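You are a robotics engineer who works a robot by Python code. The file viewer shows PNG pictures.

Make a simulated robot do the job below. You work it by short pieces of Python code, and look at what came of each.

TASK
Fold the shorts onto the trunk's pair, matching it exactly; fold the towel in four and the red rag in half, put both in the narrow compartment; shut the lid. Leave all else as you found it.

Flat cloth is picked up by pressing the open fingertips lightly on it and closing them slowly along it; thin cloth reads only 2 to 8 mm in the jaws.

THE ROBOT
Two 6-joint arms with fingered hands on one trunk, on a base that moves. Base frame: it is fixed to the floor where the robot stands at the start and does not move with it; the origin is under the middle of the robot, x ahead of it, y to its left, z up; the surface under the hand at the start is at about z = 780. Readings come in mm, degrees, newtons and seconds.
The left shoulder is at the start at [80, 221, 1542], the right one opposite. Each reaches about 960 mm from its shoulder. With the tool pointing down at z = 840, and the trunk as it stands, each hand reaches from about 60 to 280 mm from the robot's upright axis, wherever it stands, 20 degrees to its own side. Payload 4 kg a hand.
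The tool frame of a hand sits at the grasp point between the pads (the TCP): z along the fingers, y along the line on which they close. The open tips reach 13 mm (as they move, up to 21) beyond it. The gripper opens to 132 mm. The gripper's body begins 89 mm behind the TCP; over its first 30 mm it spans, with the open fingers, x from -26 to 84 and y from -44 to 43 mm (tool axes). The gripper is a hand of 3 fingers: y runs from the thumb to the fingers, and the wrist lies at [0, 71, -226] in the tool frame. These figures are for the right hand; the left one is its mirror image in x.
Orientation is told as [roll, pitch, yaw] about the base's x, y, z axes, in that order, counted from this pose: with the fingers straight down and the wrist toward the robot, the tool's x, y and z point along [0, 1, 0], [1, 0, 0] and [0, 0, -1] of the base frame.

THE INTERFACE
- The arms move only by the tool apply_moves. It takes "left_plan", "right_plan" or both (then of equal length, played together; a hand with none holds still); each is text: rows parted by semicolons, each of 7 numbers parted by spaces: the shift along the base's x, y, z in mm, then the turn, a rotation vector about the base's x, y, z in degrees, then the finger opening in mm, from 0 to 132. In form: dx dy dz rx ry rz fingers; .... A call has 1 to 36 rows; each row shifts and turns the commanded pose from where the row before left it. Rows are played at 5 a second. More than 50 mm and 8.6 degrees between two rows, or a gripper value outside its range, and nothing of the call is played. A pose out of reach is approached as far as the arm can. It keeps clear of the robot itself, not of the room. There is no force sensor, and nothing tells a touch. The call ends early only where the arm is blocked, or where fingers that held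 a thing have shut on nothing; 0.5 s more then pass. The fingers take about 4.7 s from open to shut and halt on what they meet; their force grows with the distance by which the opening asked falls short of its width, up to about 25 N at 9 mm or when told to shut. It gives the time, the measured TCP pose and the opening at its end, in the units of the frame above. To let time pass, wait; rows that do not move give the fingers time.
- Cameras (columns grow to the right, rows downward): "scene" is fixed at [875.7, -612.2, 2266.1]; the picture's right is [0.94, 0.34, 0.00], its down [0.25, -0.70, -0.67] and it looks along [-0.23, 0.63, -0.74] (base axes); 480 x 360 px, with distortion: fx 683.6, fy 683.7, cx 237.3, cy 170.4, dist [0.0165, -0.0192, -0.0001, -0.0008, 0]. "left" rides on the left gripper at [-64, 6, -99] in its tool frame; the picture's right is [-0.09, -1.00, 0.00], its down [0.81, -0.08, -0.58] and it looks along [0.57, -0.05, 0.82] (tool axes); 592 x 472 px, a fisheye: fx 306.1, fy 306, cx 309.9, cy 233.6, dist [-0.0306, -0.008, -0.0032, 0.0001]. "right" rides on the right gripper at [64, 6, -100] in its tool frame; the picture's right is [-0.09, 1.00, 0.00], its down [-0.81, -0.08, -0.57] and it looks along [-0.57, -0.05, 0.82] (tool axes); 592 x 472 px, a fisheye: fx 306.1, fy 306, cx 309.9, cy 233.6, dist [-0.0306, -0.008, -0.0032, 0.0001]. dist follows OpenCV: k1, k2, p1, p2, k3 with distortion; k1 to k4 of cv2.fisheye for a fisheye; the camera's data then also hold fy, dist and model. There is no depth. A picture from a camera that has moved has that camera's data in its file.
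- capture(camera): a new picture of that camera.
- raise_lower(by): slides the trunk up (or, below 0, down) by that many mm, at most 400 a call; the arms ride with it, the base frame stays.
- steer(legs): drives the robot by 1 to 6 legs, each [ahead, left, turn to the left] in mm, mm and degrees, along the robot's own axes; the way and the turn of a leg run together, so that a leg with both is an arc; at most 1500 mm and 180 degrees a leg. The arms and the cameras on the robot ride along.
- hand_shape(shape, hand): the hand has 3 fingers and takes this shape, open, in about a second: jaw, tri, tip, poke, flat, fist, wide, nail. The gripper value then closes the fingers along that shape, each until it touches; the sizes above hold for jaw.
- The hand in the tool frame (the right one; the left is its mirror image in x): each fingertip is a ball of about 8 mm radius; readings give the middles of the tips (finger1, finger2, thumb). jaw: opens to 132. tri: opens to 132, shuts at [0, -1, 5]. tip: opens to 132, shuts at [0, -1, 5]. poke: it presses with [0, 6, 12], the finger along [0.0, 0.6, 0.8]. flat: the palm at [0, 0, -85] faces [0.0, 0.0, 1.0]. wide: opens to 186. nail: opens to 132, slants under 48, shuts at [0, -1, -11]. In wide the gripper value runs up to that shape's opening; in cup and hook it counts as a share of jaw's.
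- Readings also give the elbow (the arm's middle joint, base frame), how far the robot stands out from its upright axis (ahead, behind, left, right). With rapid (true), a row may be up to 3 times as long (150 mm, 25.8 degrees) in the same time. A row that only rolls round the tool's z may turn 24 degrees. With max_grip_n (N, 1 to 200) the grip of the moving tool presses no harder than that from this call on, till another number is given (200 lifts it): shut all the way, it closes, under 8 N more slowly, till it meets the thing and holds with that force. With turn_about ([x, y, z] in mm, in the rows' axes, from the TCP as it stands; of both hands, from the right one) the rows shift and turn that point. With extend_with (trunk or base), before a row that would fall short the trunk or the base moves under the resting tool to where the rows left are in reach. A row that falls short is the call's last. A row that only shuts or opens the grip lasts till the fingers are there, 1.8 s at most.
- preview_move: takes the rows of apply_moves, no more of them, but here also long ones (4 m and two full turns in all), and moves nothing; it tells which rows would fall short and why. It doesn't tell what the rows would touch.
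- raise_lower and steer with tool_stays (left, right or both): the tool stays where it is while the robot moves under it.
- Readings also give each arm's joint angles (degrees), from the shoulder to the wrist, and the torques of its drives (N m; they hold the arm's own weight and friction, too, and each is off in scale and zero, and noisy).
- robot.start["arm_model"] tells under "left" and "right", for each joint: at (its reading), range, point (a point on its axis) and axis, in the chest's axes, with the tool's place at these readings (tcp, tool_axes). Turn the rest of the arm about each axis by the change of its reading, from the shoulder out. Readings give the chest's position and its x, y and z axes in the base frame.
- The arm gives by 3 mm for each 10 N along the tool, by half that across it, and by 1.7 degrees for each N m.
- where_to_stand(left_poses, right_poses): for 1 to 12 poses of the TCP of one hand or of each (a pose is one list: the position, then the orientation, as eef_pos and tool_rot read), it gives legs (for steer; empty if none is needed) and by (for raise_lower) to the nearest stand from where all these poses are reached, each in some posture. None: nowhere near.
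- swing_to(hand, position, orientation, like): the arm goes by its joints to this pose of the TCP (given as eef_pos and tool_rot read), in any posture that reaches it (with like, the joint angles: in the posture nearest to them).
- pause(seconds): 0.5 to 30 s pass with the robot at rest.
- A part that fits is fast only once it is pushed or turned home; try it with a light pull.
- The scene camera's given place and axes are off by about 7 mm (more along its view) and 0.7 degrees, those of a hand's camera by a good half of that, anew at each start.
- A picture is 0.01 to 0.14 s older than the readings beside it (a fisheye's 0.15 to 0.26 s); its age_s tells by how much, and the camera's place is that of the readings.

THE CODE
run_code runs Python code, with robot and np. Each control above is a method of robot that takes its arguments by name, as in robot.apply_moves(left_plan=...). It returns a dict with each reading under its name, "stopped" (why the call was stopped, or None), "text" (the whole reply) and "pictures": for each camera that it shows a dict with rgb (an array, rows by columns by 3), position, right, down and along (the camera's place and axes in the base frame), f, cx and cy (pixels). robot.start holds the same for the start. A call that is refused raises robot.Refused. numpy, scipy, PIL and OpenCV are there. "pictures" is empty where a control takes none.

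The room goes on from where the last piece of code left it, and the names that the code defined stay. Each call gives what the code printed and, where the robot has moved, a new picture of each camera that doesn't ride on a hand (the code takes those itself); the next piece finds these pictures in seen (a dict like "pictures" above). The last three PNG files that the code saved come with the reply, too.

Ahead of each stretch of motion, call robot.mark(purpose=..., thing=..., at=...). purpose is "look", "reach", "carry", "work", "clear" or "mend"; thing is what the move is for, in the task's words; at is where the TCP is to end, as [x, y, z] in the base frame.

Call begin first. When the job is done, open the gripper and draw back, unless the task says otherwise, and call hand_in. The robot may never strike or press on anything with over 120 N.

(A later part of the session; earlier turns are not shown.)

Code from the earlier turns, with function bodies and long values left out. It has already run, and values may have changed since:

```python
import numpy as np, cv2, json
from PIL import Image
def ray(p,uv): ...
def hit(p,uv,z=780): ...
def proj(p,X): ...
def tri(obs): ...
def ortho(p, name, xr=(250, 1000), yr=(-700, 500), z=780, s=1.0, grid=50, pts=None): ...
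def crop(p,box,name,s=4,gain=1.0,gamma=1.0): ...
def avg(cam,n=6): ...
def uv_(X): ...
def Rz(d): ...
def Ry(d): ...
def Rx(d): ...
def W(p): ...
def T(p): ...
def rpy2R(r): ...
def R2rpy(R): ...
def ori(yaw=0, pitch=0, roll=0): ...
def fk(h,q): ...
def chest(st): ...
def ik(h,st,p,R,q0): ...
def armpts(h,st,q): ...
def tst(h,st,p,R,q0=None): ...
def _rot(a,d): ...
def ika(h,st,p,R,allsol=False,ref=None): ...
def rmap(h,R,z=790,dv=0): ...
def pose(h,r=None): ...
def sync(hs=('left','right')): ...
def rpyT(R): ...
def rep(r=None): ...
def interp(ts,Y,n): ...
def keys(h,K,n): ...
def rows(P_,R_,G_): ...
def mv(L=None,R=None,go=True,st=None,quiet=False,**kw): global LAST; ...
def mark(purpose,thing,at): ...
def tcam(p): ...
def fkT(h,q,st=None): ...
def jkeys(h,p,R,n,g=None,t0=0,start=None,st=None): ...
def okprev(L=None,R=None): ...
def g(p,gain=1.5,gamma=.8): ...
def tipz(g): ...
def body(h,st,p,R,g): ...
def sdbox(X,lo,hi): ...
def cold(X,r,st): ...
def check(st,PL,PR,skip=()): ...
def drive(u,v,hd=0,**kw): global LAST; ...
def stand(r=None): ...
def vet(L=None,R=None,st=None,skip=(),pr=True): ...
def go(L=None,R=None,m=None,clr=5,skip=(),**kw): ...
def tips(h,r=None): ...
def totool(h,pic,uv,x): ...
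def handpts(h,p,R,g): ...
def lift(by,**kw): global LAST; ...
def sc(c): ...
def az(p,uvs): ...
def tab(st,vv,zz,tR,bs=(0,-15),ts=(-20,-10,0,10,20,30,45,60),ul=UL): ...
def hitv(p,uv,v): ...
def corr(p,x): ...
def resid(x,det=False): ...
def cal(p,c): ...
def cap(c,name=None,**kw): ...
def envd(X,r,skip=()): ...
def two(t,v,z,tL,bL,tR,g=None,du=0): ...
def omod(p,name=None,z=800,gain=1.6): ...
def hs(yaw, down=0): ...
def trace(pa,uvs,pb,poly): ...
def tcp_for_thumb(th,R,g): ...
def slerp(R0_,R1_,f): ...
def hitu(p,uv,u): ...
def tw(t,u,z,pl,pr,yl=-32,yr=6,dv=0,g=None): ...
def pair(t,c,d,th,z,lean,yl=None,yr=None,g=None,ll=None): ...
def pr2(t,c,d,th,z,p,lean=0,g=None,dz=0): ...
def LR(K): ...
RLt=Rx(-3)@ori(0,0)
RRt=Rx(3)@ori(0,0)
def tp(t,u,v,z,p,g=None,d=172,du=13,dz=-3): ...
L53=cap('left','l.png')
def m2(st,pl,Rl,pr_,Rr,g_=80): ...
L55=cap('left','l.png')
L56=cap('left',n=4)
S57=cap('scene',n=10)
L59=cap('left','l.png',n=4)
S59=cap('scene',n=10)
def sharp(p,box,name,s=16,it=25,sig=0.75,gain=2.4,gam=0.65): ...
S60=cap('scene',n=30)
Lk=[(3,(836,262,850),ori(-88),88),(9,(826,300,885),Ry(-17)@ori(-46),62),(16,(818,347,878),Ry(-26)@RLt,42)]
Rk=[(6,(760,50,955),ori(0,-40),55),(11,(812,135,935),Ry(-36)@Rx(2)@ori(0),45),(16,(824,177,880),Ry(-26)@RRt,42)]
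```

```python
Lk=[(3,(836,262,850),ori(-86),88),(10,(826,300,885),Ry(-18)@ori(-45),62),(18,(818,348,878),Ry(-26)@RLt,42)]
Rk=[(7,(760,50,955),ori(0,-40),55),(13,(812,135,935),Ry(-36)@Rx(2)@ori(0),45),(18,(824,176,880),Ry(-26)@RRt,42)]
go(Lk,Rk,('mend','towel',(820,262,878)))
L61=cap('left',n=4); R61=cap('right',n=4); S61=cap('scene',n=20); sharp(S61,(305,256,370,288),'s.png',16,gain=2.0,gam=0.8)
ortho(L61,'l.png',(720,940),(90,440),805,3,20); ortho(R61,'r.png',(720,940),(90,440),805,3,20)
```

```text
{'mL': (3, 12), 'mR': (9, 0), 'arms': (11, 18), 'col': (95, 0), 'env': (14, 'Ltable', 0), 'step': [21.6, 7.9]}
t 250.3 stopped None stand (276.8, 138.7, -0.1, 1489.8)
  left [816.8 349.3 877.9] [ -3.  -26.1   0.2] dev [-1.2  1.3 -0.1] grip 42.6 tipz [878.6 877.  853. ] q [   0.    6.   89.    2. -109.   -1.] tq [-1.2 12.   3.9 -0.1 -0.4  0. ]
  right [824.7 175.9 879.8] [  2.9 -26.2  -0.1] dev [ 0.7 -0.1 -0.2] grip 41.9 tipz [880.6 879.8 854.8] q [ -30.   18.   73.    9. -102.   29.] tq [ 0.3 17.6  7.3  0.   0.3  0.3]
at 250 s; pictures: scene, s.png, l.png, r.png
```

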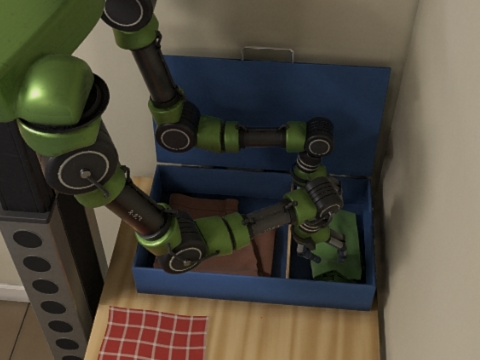

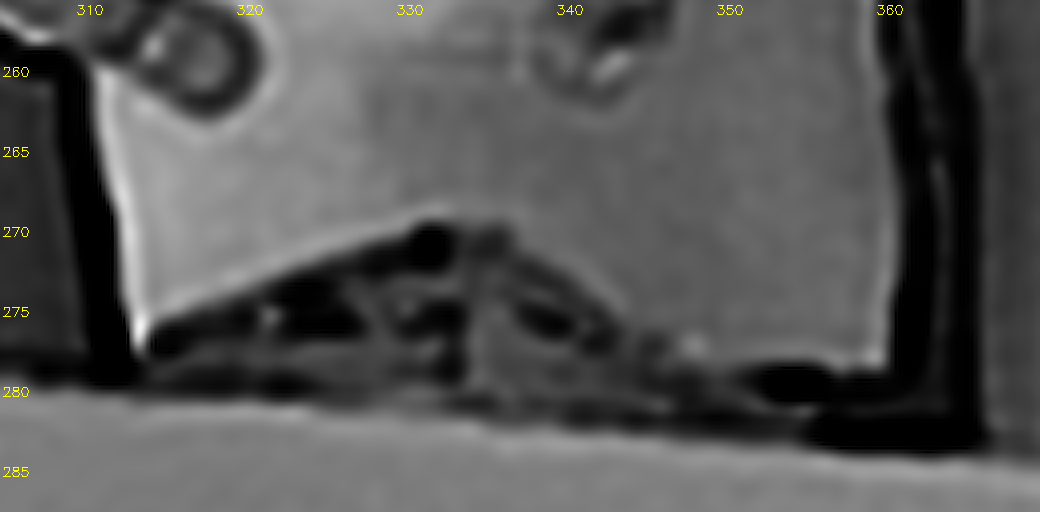

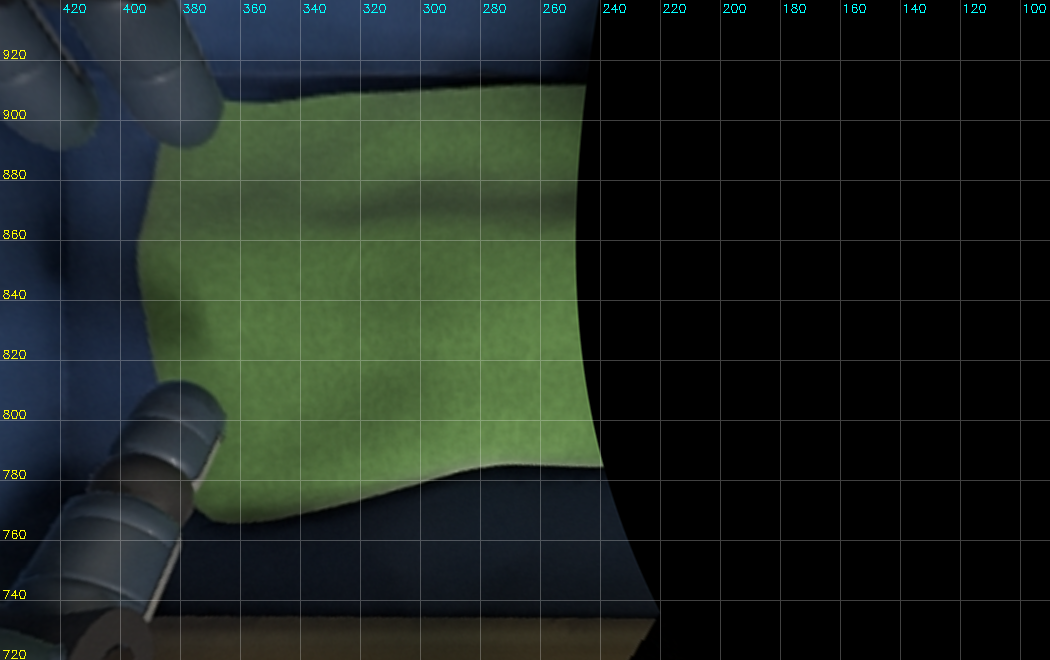

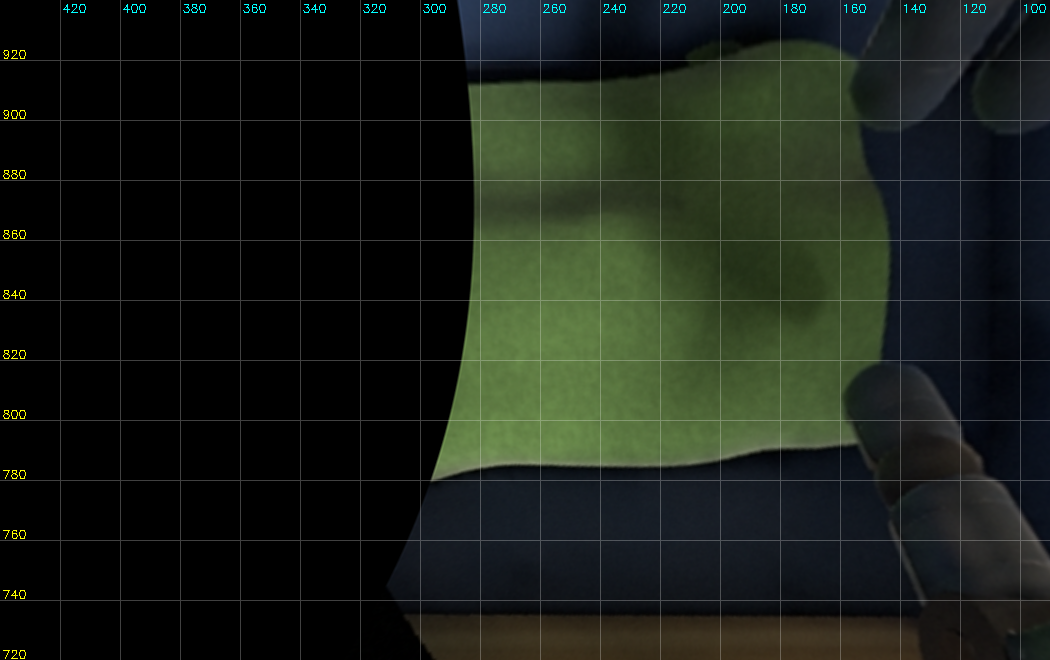

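```python
st=stand()
def thumbtcp(R_,g_,tip): return np.array(tip,float)-R_@np.array([0,-(g_/2+9),4.0])
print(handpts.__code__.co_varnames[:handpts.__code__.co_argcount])
for g_ in (20,35,50,70,100):
  row=[]
  for p in (0,-6,-12,-20):
    R_=ori(0,p)
    for ut in np.arange(740,800,1.):
        P_=thumbtcp(R_,g_,(ut,260,797))
        c=check(st,(P_,R_,g_),(np.array([745,40,955.]),ori(0,-40),60),('table',))
        if not(c['env'][0]=='Ldiv' and c['env'][1]<2): break
    row.append((p,ut,c['mL'],c['env']))
  print(g_,row)
# real knuckle places from the hand pictures
print(hit(L61,[(500,5),(505,100),(500,150)],803).round(0).tolist())
crop(L61,(150,0,592,330),'l.png',2.6,gain=1.8,gamma=0.75); crop(R61,(0,0,450,330),'r.png',2.6,gain=1.8,gamma=0.75)
```

```text
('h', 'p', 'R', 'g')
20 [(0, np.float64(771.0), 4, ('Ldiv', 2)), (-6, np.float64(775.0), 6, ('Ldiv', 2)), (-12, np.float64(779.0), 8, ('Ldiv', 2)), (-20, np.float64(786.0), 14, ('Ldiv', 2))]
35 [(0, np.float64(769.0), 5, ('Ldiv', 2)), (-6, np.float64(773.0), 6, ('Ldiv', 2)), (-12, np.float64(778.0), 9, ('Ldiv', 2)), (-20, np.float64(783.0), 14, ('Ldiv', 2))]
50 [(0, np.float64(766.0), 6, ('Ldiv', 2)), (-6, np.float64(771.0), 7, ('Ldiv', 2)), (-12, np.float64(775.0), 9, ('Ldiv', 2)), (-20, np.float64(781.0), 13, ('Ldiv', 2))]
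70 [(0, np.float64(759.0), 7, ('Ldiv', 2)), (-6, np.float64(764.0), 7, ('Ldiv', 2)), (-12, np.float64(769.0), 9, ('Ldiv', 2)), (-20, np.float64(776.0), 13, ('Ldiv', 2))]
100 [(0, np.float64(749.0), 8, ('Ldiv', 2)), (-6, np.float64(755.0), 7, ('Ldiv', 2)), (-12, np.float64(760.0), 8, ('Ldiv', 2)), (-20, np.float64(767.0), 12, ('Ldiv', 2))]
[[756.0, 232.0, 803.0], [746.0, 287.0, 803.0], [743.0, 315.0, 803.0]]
at 250 s; pictures: l.png, r.png
```

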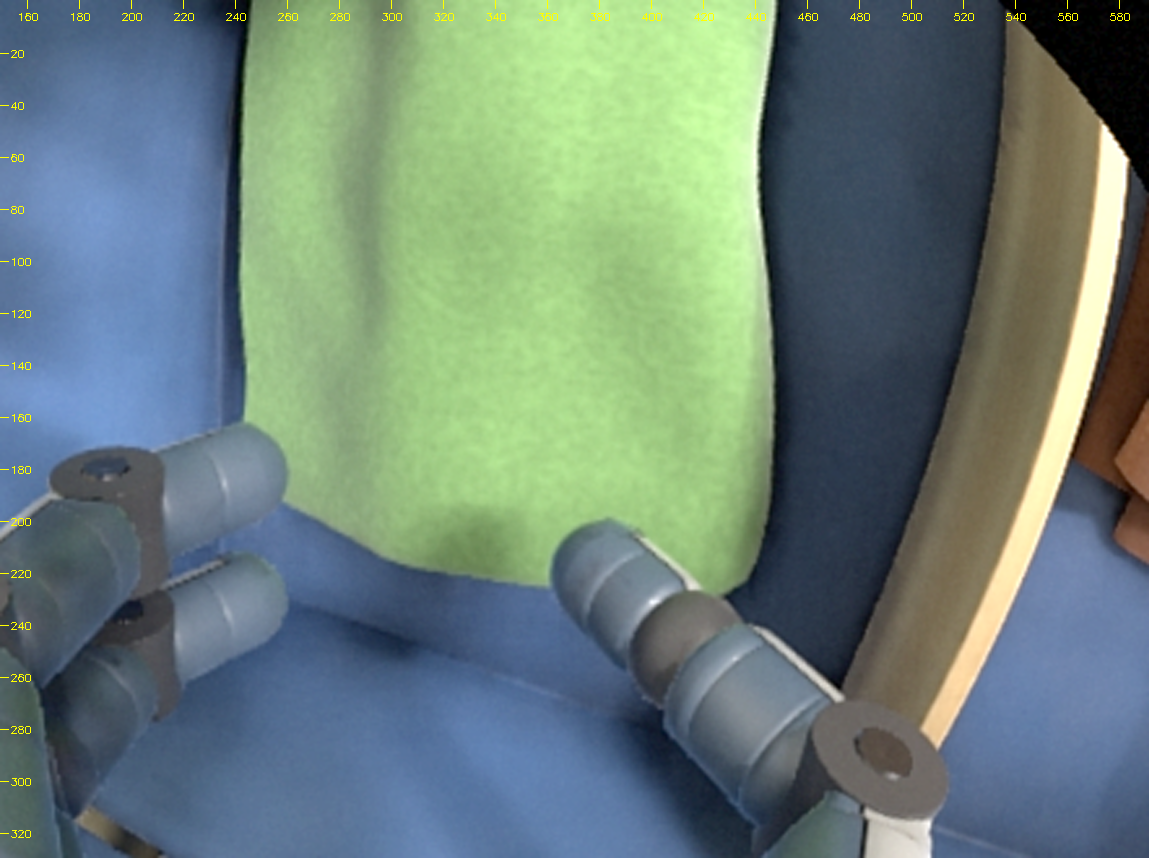

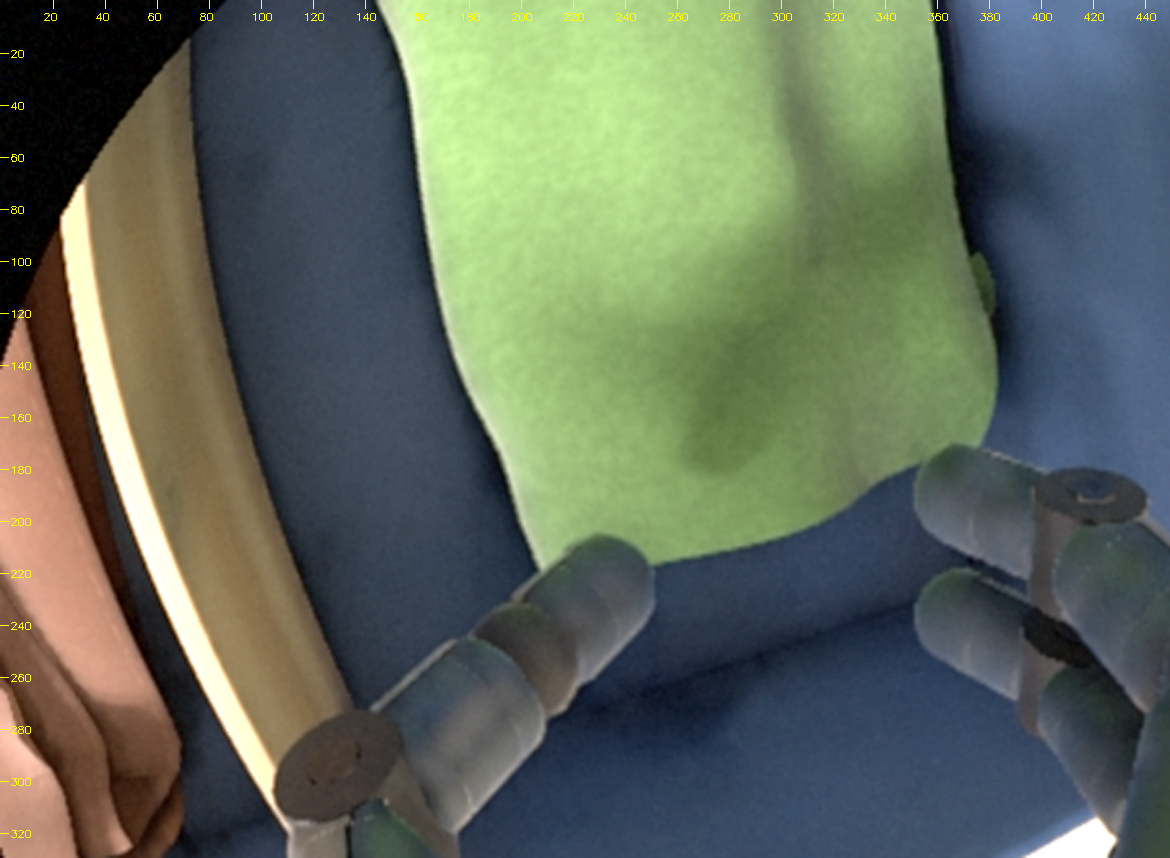

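```python
edge=np.array([(207,217),(250,215),(270,213),(300,205),(320,197),(335,186),(350,179),(376,170)],float)
for uv in [(313.5,276.5),(320,273.5),(326,271),(333,269),(338,271),(343,275),(349,277.5),(360,279)]:
    out=[]
    for z in np.arange(790,870,1.0):
        P_=hit(S61,[uv],z)[0]; q=np.ravel(proj(R61,P_))
        out.append((round(abs(q[1]-np.interp(q[0],edge[:,0],edge[:,1])),1),P_.round(0).tolist()))
    print(uv,min(out))
# floor height from the far-left floor corner seen from several places
print(tri([(L56,(259,211.5)),(L59,(478,240))]) )
for z in (784,788,792): print(z,hit(L56,[(259,211.5),(264,100)],z).round(0).tolist(),hit(L55,[(97,100)],z).round(0).tolist(),hit(L53,[(157,100)],z).round(0).tolist())
```

```text
(313.5, 276.5) (np.float64(0.7), [795.0, 159.0, 813.0])
(320, 273.5) (np.float64(0.7), [810.0, 161.0, 826.0])
(326, 271) (np.float64(0.1), [824.0, 162.0, 837.0])
(333, 269) (np.float64(0.6), [841.0, 165.0, 844.0])
(338, 271) (np.float64(0.4), [854.0, 163.0, 839.0])
(343, 275) (np.float64(0.5), [868.0, 161.0, 827.0])
(349, 277.5) (np.float64(0.9), [884.0, 159.0, 820.0])
(360, 279) (np.float64(0.4), [912.0, 160.0, 816.0])
(array([886.9, 394.7, 833.8]), [7.9, 7.9])
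784 [[933.0, 434.0, 784.0], [931.0, 326.0, 784.0]] [[931.0, 304.0, 784.0]] [[931.0, 312.0, 784.0]]
788 [[930.0, 431.0, 788.0], [929.0, 325.0, 788.0]] [[928.0, 303.0, 788.0]] [[928.0, 311.0, 788.0]]
792 [[927.0, 429.0, 792.0], [926.0, 325.0, 792.0]] [[925.0, 303.0, 792.0]] [[925.0, 311.0, 792.0]]
at 250 s; pictures: none, as the robot has not moved
```

```python
Rp=ori(0,-10)
P0=thumbtcp(Rp,34,(776.5,257,796)); print(P0)
Lk=[(2,(816,335,878),Ry(-26)@Rx(-2)@ori(0),38),(6,(812,262,858),ori(0,-21),34),(9,(P0[0]+1,257,825),ori(0,-13),34),(12,tuple(P0),Rp,34)]
Rk=[(3,(815,125,935),ori(0,-37),50),(7,(745,40,955),ori(0,-40),58),(12,(745,40,955),ori(0,-40),58)]
go(Lk,Rk,('mend','towel',tuple(P0)),clr=1)
L62=cap('left','l.png'); print(tips('left').round(1))
S62=cap('scene',n=10); crop(S62,(280,190,380,290),'s.png',9,gain=1.8)
```

```text
[801.41040887 257.         804.45408363]
{'mL': (5, 8), 'mR': (9, 5), 'arms': (11, 0), 'col': (95, 7), 'env': (1, 'Ldiv', 9), 'step': [37.3, 5.2]}
t 253.8 stopped None stand (276.8, 138.7, -0.1, 1489.9)
  left [801.4 256.3 809.2] [ -0.2 -10.8  -0.2] dev [ 0.  -0.7  4.7] grip 35.3 tipz [801.2 800.6 792.4] q [ -12.   18.   61.    6. -108.   12.] tq [-1.9 10.5  0.8 -0.2 -0.2  0. ]
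  right [745.1  39.3 954.8] [  0.1 -40.   -0.2] dev [ 0.1 -0.7 -0.2] grip 57.8 tipz [966.1 967.3 919.5] q [ -22.   -8.  115.    0. -106.   22.] tq [ 0.   9.6  7.  -0.1  0.5  0.4]
[[826.9 244.5 809.2]
 [825.5 268.6 808.6]
 [776.7 256.9 800.4]]
at 254 s; pictures: scene, l.png, s.png
```

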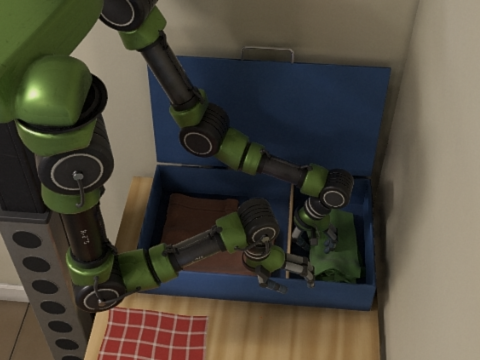

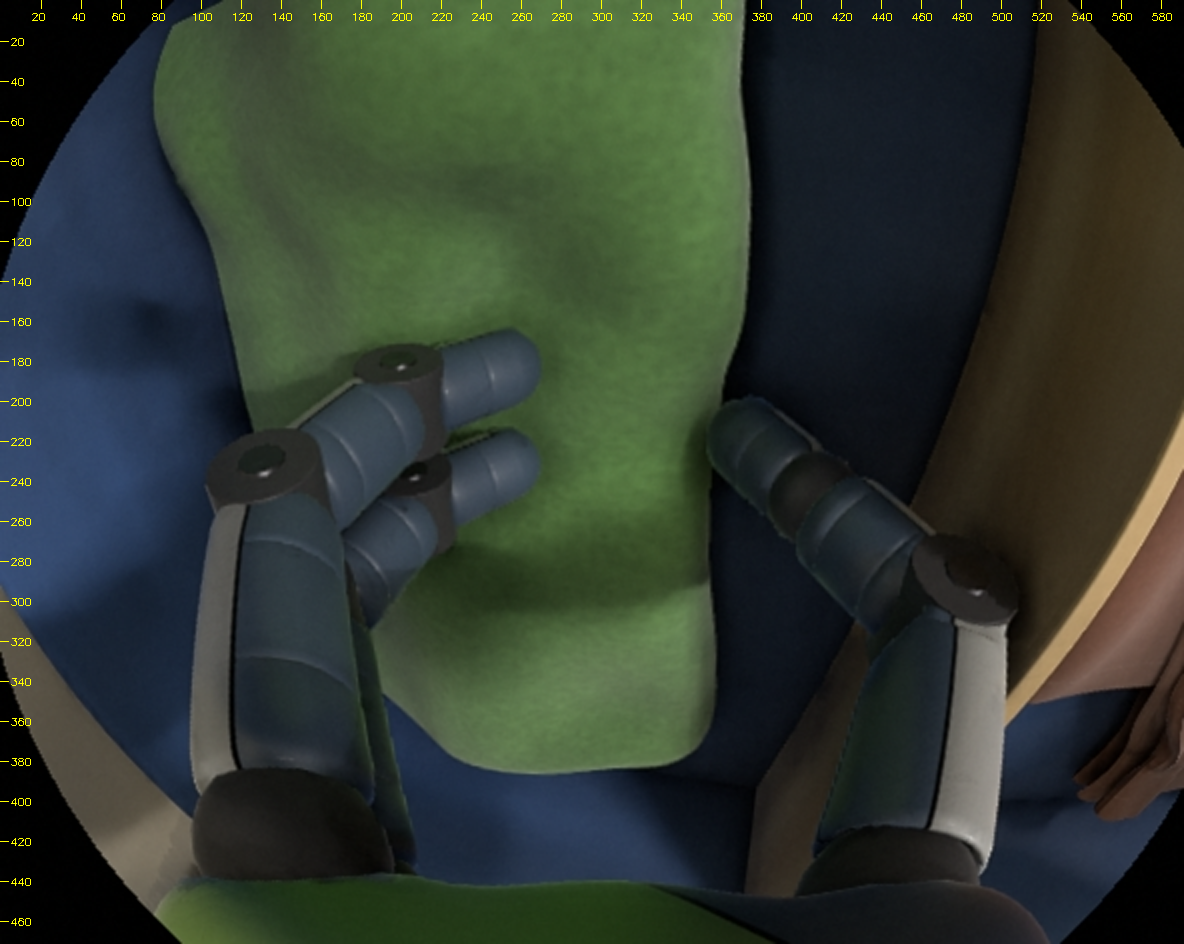

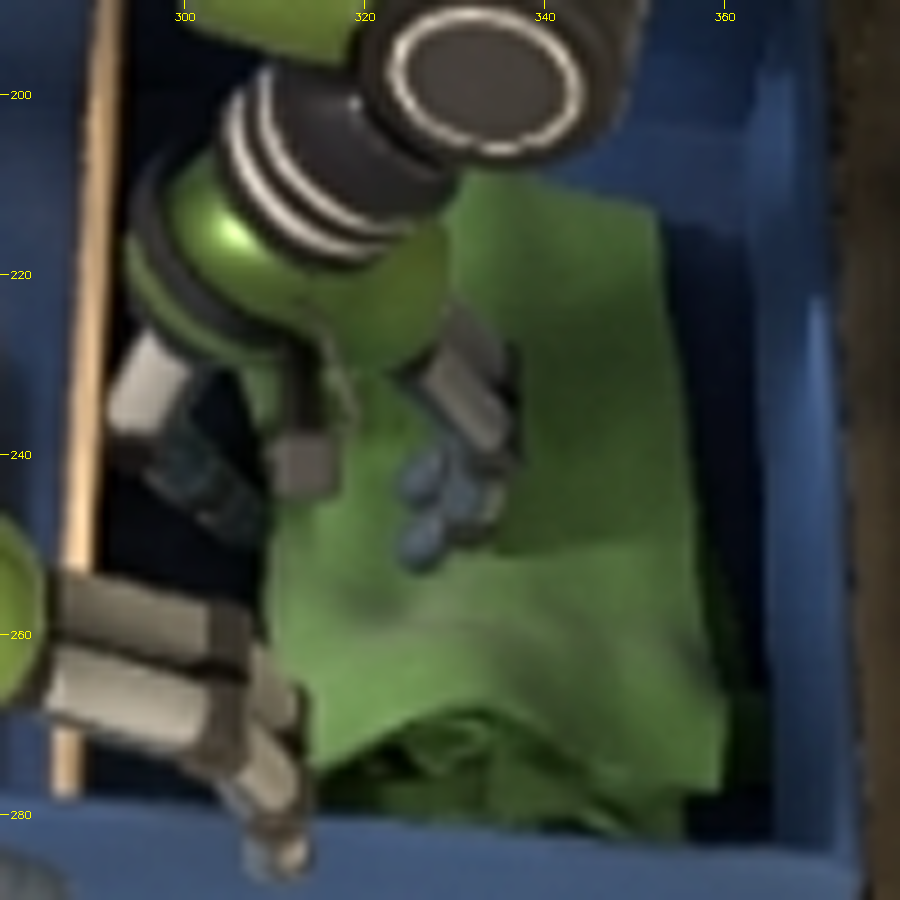

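```python
go([(1,(802,257,806.5),Rp,32),(8,(803,257,806),Rp,4),(10,(803,257,806),Rp,0)],None,None,clr=1)
L63=cap('left','l.png'); print(tips('left').round(1))
S63=cap('scene',n=10); crop(S63,(280,190,380,290),'s.png',9,gain=1.8)
```

```text
{'mL': (8, 0), 'mR': (9, 0), 'arms': (125, 0), 'col': (95, 0), 'env': (2, 'Ldiv', 0), 'step': [2.1, 0.0]}
t 256.3 stopped None stand (276.8, 138.7, -0.1, 1489.9)
  left [804.  256.8 809. ] [ -0.2 -10.6  -0.2] dev [ 1.  -0.2  3. ] grip 15.8 tipz [800.  799.6 799.6] q [ -12.   18.   61.    6. -108.   12.] tq [-2.2  9.8 -0.   0.1 -1.   0. ]
  right [745.7  39.3 954.2] [  0.1 -40.   -0.2] dev [ 0.7 -0.7 -0.8] grip 57.8 tipz [965.5 966.7 918.9] q [ -22.   -8.  115.    0. -106.   22.] tq [ 0.4  9.4  7.5 -0.1  0.6  0.3]
[[815.9 244.8 808. ]
 [817.7 268.5 807.6]
 [795.4 257.  807.6]]
at 256 s; pictures: scene, l.png, s.png
```

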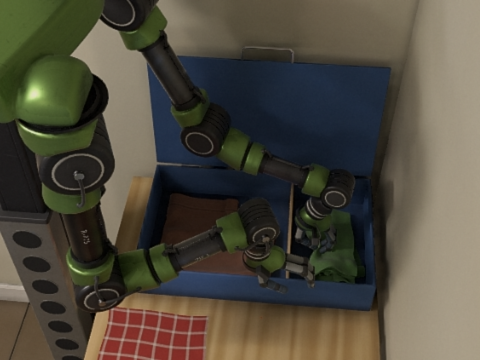

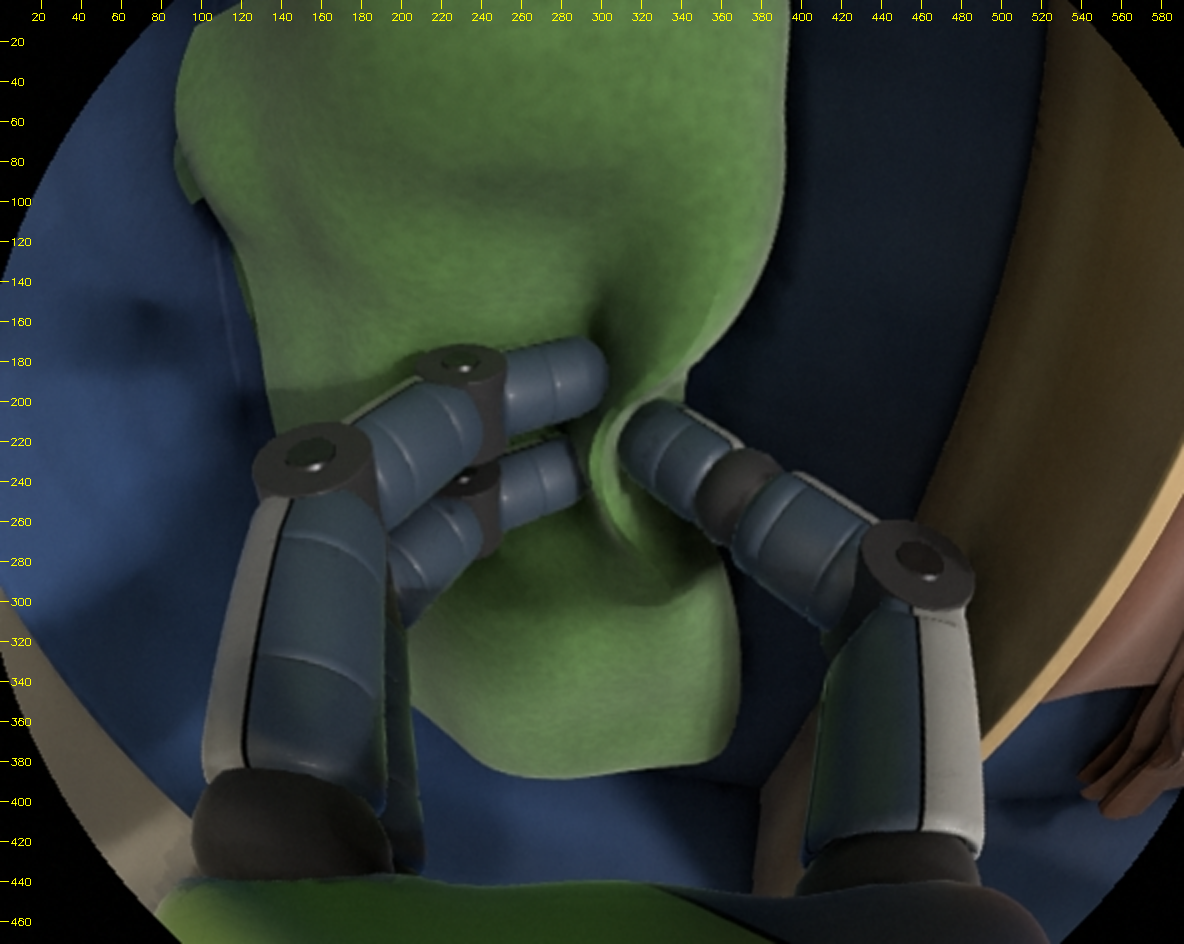

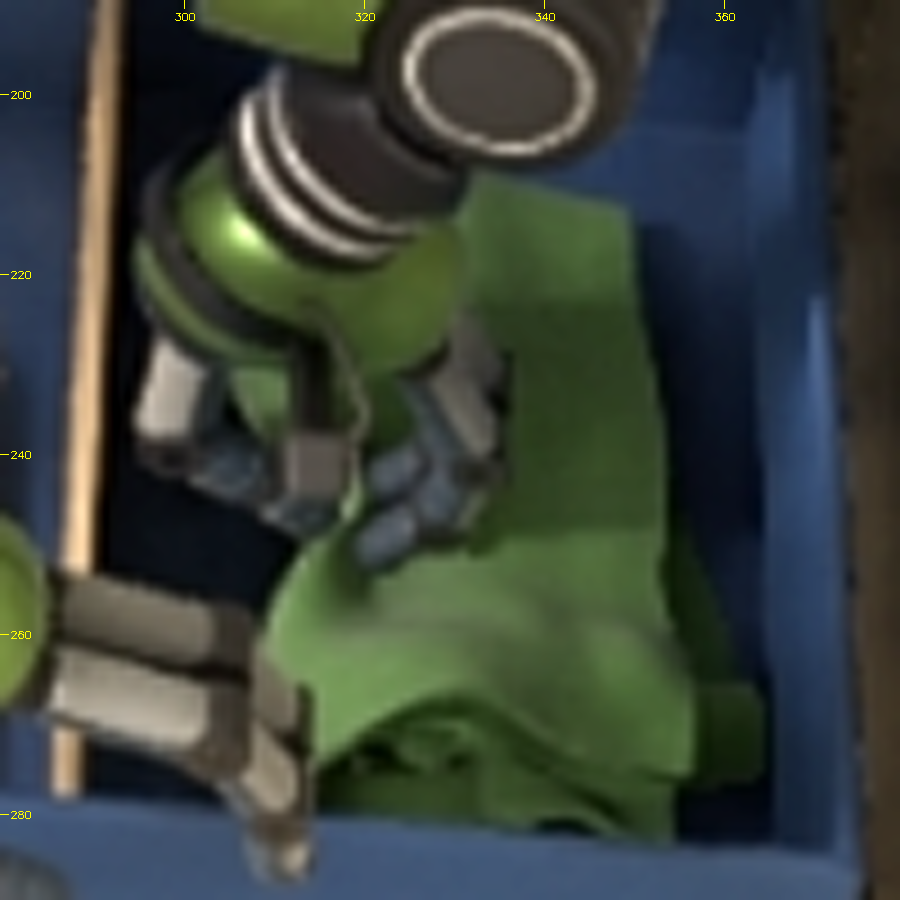

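```python
go([(3,(806,257,828),ori(0,-15),None),(8,(820,257,872),ori(0,-27),None)],None,None,clr=1)
L64=cap('left','l.png'); print(tips('left').round(1))
S64=cap('scene',n=16); crop(S64,(280,190,380,290),'s.png',9,gain=1.8); sharp(S64,(305,240,370,288),'s2.png',14,gain=2.0,gam=0.8)
```

```text
{'mL': (7, 1), 'mR': (9, 0), 'arms': (105, 8), 'col': (95, 0), 'env': (12, 'Ltable', 0), 'step': [12.1, 3.1]}
t 258.5 stopped None stand (276.8, 138.7, -0.1, 1489.9)
  left [818.8 257.3 871.8] [ -0.2 -27.   -0.2] dev [-1.2  0.3 -0.2] grip 14.2 tipz [865.8 865.7 861.6] q [ -13.    8.   86.    3. -106.   14.] tq [-1.6 12.   4.2 -0.1 -0.3  0.1]
  right [745.9  39.6 954.2] [ -0.  -40.   -0.1] dev [ 0.9 -0.4 -0.8] grip 57.8 tipz [965.5 966.7 918.9] q [ -22.   -8.  115.    0. -106.   22.] tq [ 0.2  9.4  7.6 -0.1  0.6  0.3]
[[830.8 245.4 873.8]
 [831.5 268.7 873.7]
 [812.1 256.9 869.6]]
at 258 s; pictures: scene, l.png, s.png, s2.png
```

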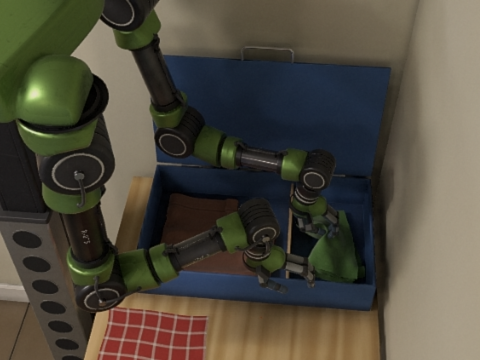

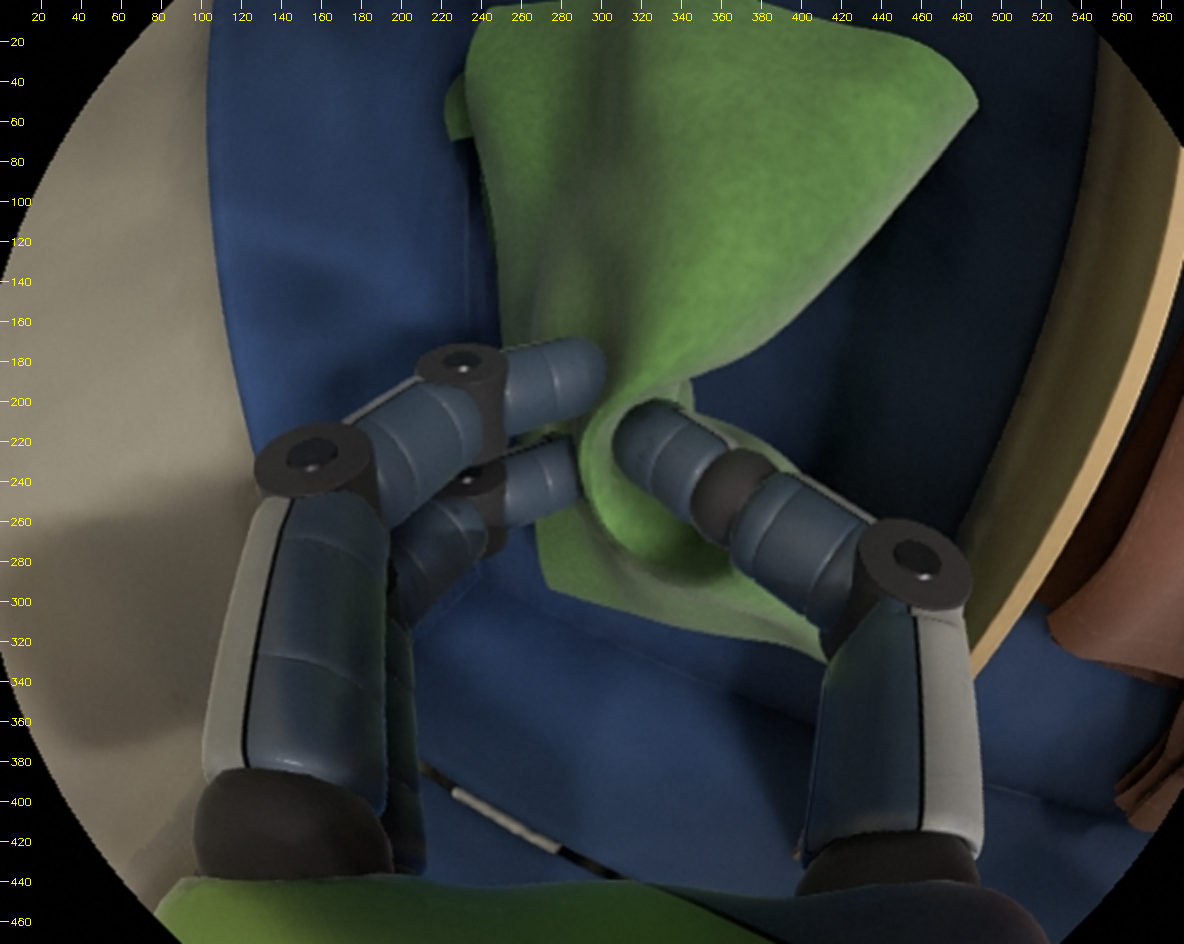

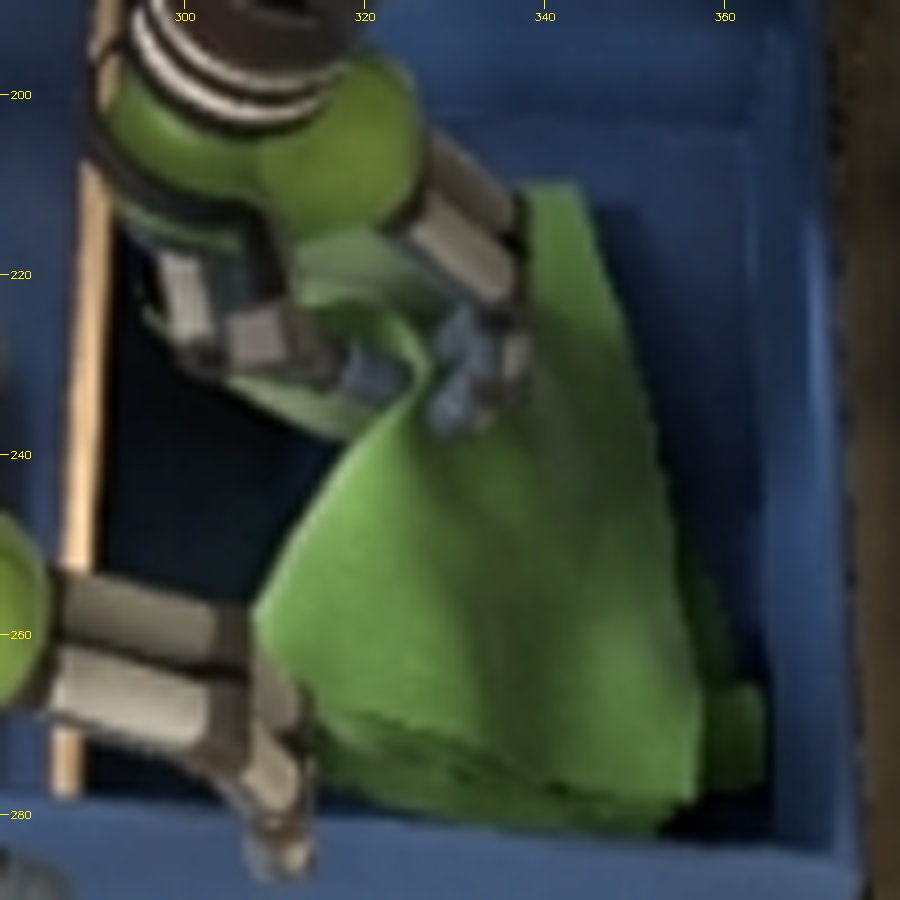

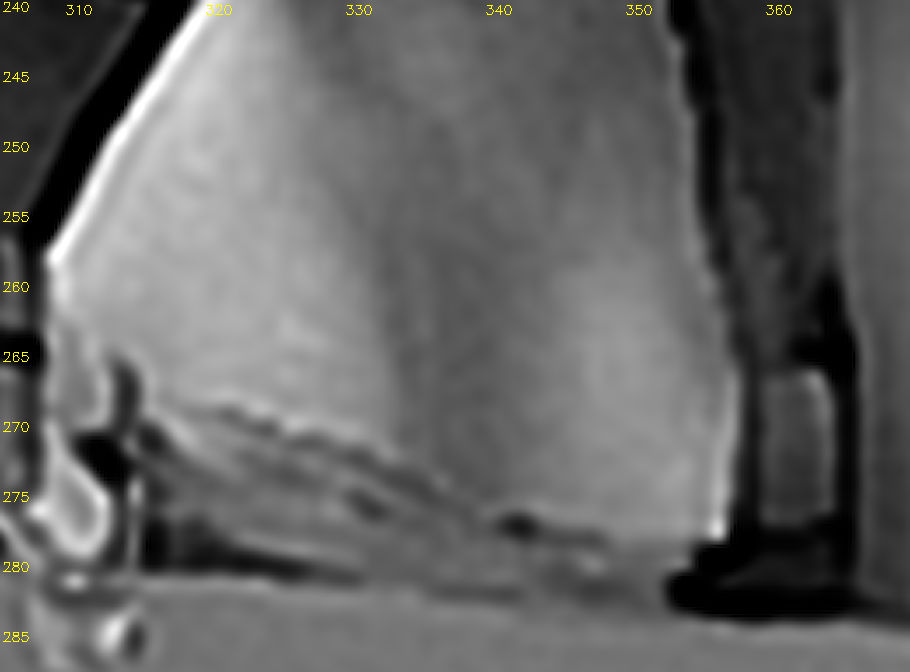

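```python
print('right fold?',tri([(L64,(488,51)),(S64,(307.5,258))]))
print('flap',tri([(L64,(224,69)),(S64,(363,265.5))]))
print('left far corner',tri([(L64,(274,293)),(S64,(343.5,210))]))
print('top far corner',hit(S64,[(356,278)],812).round(0), 'bottom', hit(S64,[(352,281)],792).round(0))
for z in (800,820,840): print(z,hit(S64,[(295.5,224.5),(305,232),(318,238),(314,268),(316,273)],z).round(0).tolist())
R64=cap('right','r.png')
```

```text
right fold? (array([772.6, 181.1, 861.2]), [3.1, 3.1])
flap (array([922.4, 209. , 807.2]), [0.6, 0.6])
left far corner (array([875. , 388.6, 808.3]), [0.2, 0.2])
top far corner [[902. 165. 812.]] bottom [[895. 168. 792.]]
800 [[745.0, 333.0, 800.0], [771.0, 309.0, 800.0], [806.0, 292.0, 800.0], [797.0, 194.0, 800.0], [802.0, 179.0, 800.0]]
820 [[744.0, 317.0, 820.0], [770.0, 294.0, 820.0], [805.0, 277.0, 820.0], [795.0, 180.0, 820.0], [801.0, 166.0, 820.0]]
840 [[743.0, 301.0, 840.0], [769.0, 278.0, 840.0], [803.0, 262.0, 840.0], [794.0, 167.0, 840.0], [799.0, 152.0, 840.0]]
at 258 s; pictures: r.png
```

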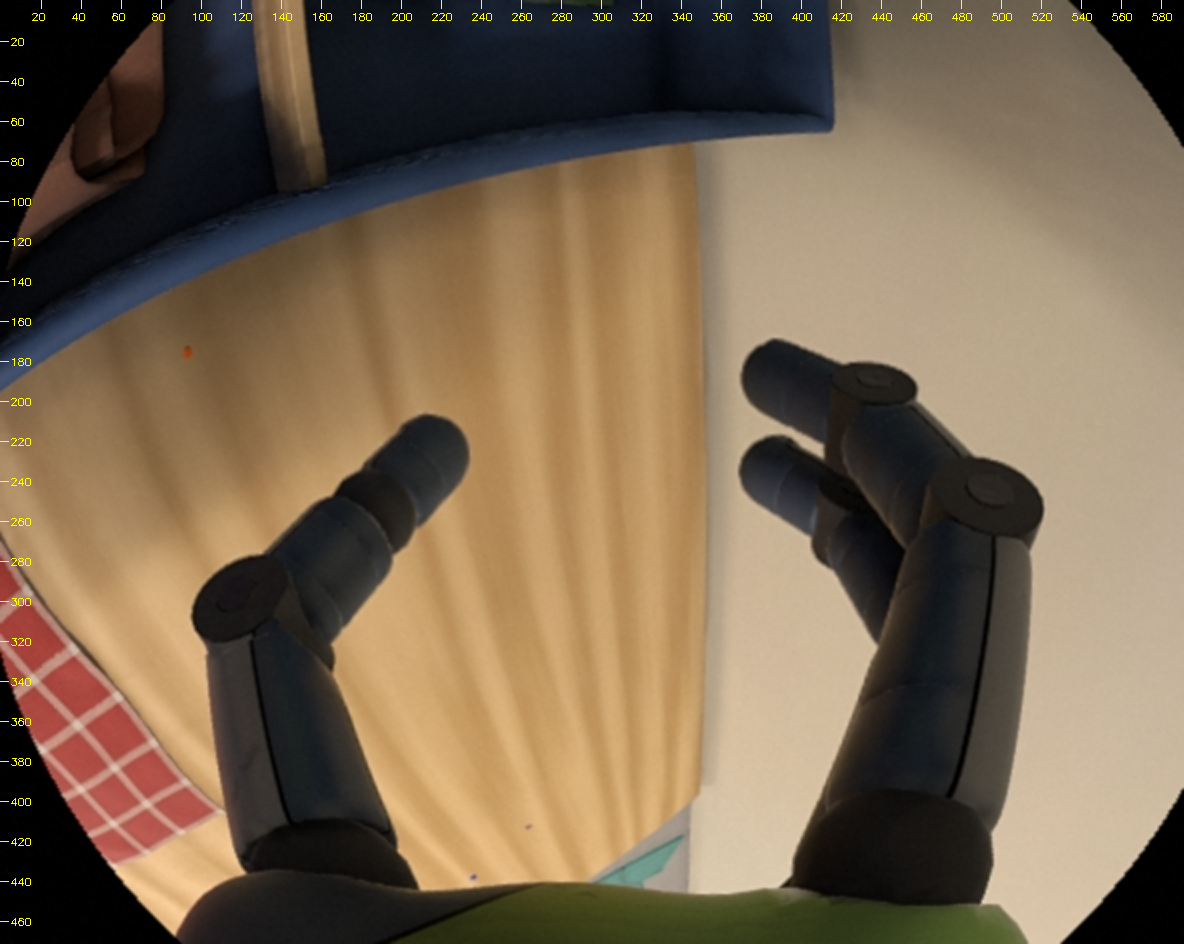

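```python
go([(4,(803,257,842),ori(0,-17),None),(7,(795,257,817),ori(0,-9),None)],None,('mend','towel',(795,257,817)),clr=1)
L65=cap('left','l.png'); print(tips('left').round(1))
S65=cap('scene',n=10); crop(S65,(280,190,380,290),'s.png',9,gain=1.8)
```

```text
{'mL': (4, 6), 'mR': (9, 0), 'arms': (105, 0), 'col': (95, 0), 'env': (9, 'Ldiv', 7), 'step': [11.3, 3.3]}
t 260.3 stopped None stand (276.8, 138.7, -0.1, 1489.9)
  left [794.2 257.3 818.2] [-0.1 -9.4 -0.1] dev [-0.8  0.3  1.2] grip 12.5 tipz [806.9 807.1 808.4] q [ -12.   17.   64.    7. -111.   13.] tq [-2.2 14.5  1.9  0.2 -0.6  0. ]
  right [745.7  39.5 954.2] [ -0.  -40.   -0.2] dev [ 0.7 -0.5 -0.8] grip 57.8 tipz [965.5 966.7 918.9] q [ -22.   -8.  115.    0. -106.   22.] tq [ 0.3  9.1  7.4 -0.1  0.6  0.3]
[[805.2 245.5 814.9]
 [805.6 269.3 815.1]
 [786.3 257.2 816.4]]
at 260 s; pictures: scene, l.png, s.png
```

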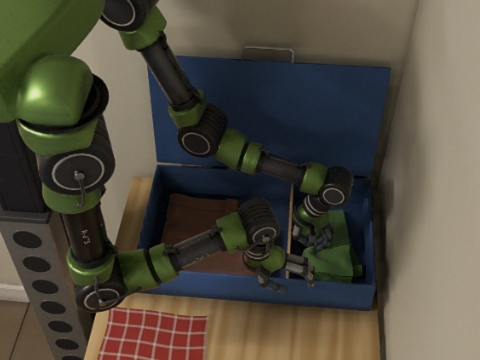

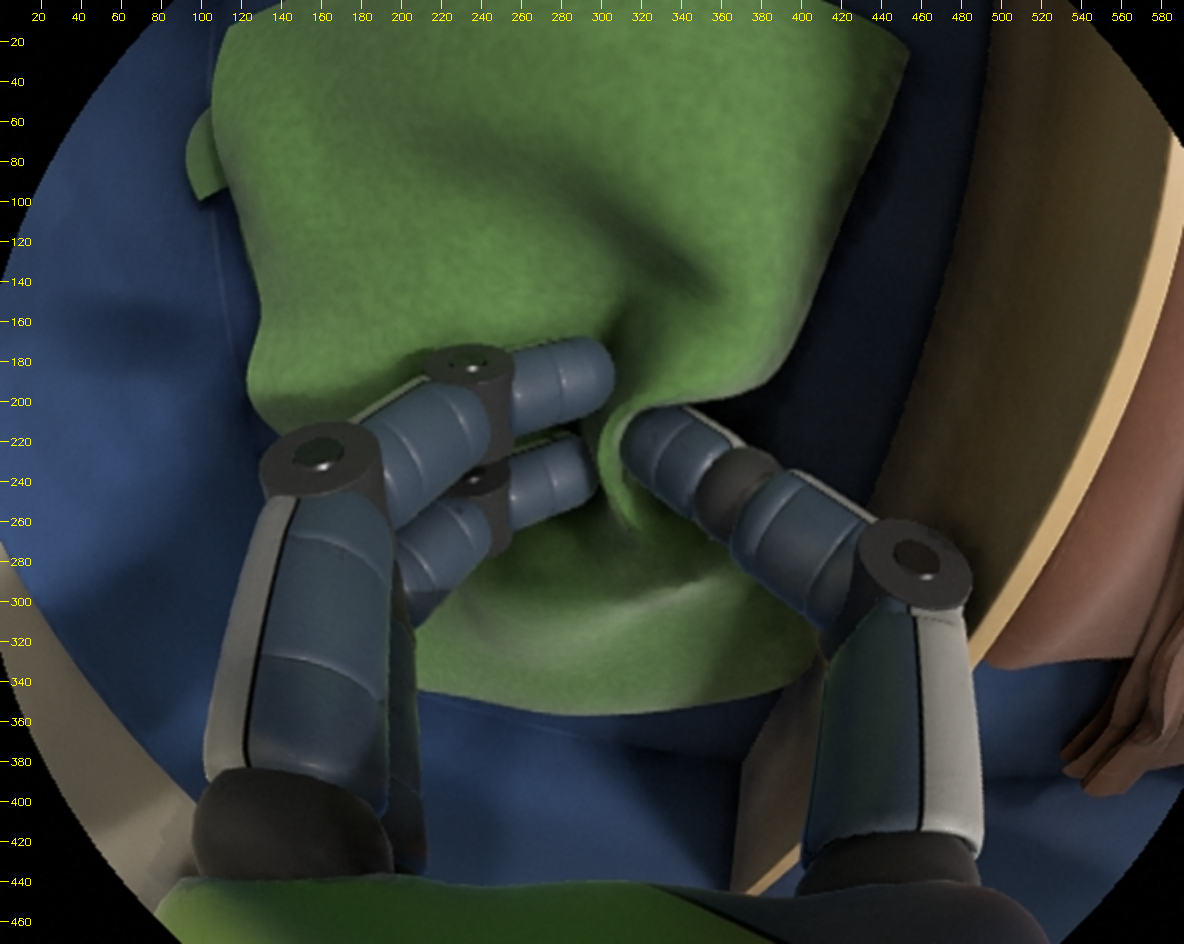

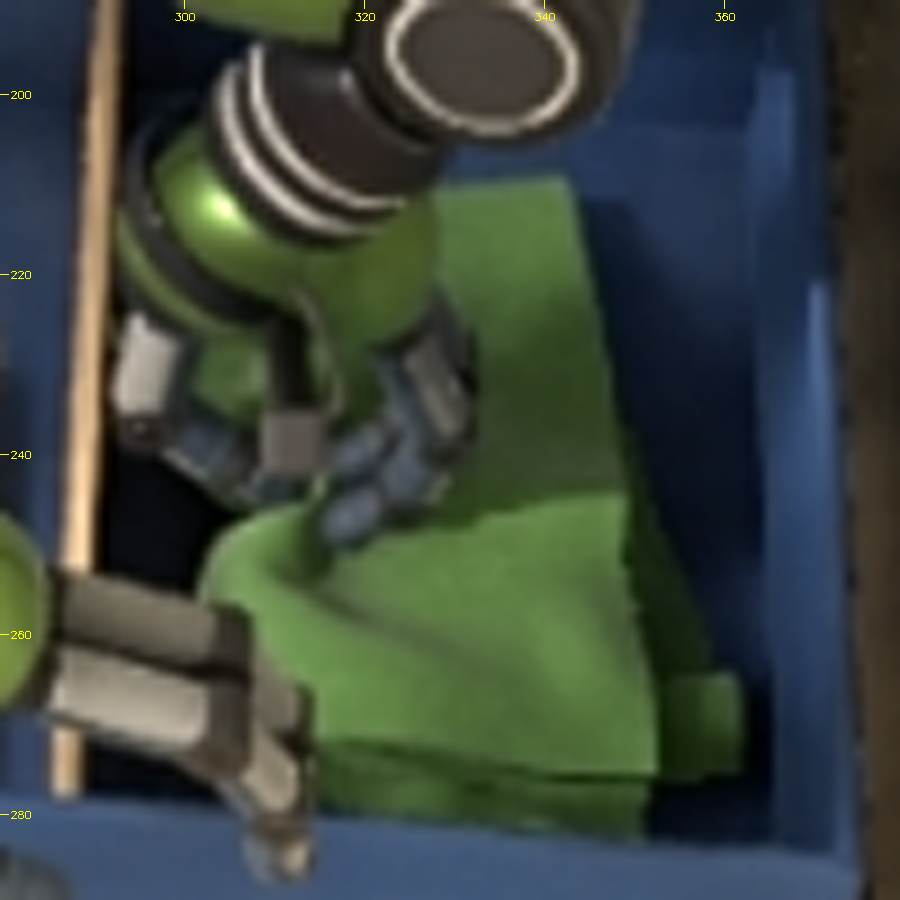

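```python
go([(1,(796,257,818),ori(0,-9),18),(4,(804,257,826),ori(0,-11),36),(7,(806,257,862),ori(0,-22),52),(10,(815,257,905),ori(0,-32),58)],None,('clear','towel',(815,257,905)),clr=1)
L66=cap('left',n=4); ortho(L66,'l.png',(720,940),(90,440),805,3,20)
S66=cap('scene',n=10); crop(S66,(280,190,380,290),'s.png',9,gain=1.8)
```

```text
{'mL': (4, 0), 'mR': (9, 0), 'arms': (84, 10), 'col': (95, 0), 'env': (3, 'Ldiv', 1), 'step': [18.3, 4.3]}
t 262.9 stopped None stand (276.8, 138.7, -0.1, 1489.9)
  left [814.4 257.2 905.1] [  0.1 -31.9  -0.1] dev [-0.6  0.2  0.1] grip 57.1 tipz [912.5 912.  873.4] q [ -14.    4.   95.    2. -107.   15.] tq [-2.8 11.6  3.9 -0.1 -0.2  0.1]
  right [746.1  39.6 954. ] [ -0.  -40.   -0.1] dev [ 1.1 -0.4 -1. ] grip 57.8 tipz [965.3 966.5 918.7] q [ -22.   -8.  115.    0. -106.   22.] tq [ 0.2  9.1  7.5 -0.1  0.6  0.3]
at 263 s; pictures: scene, l.png, s.png
```

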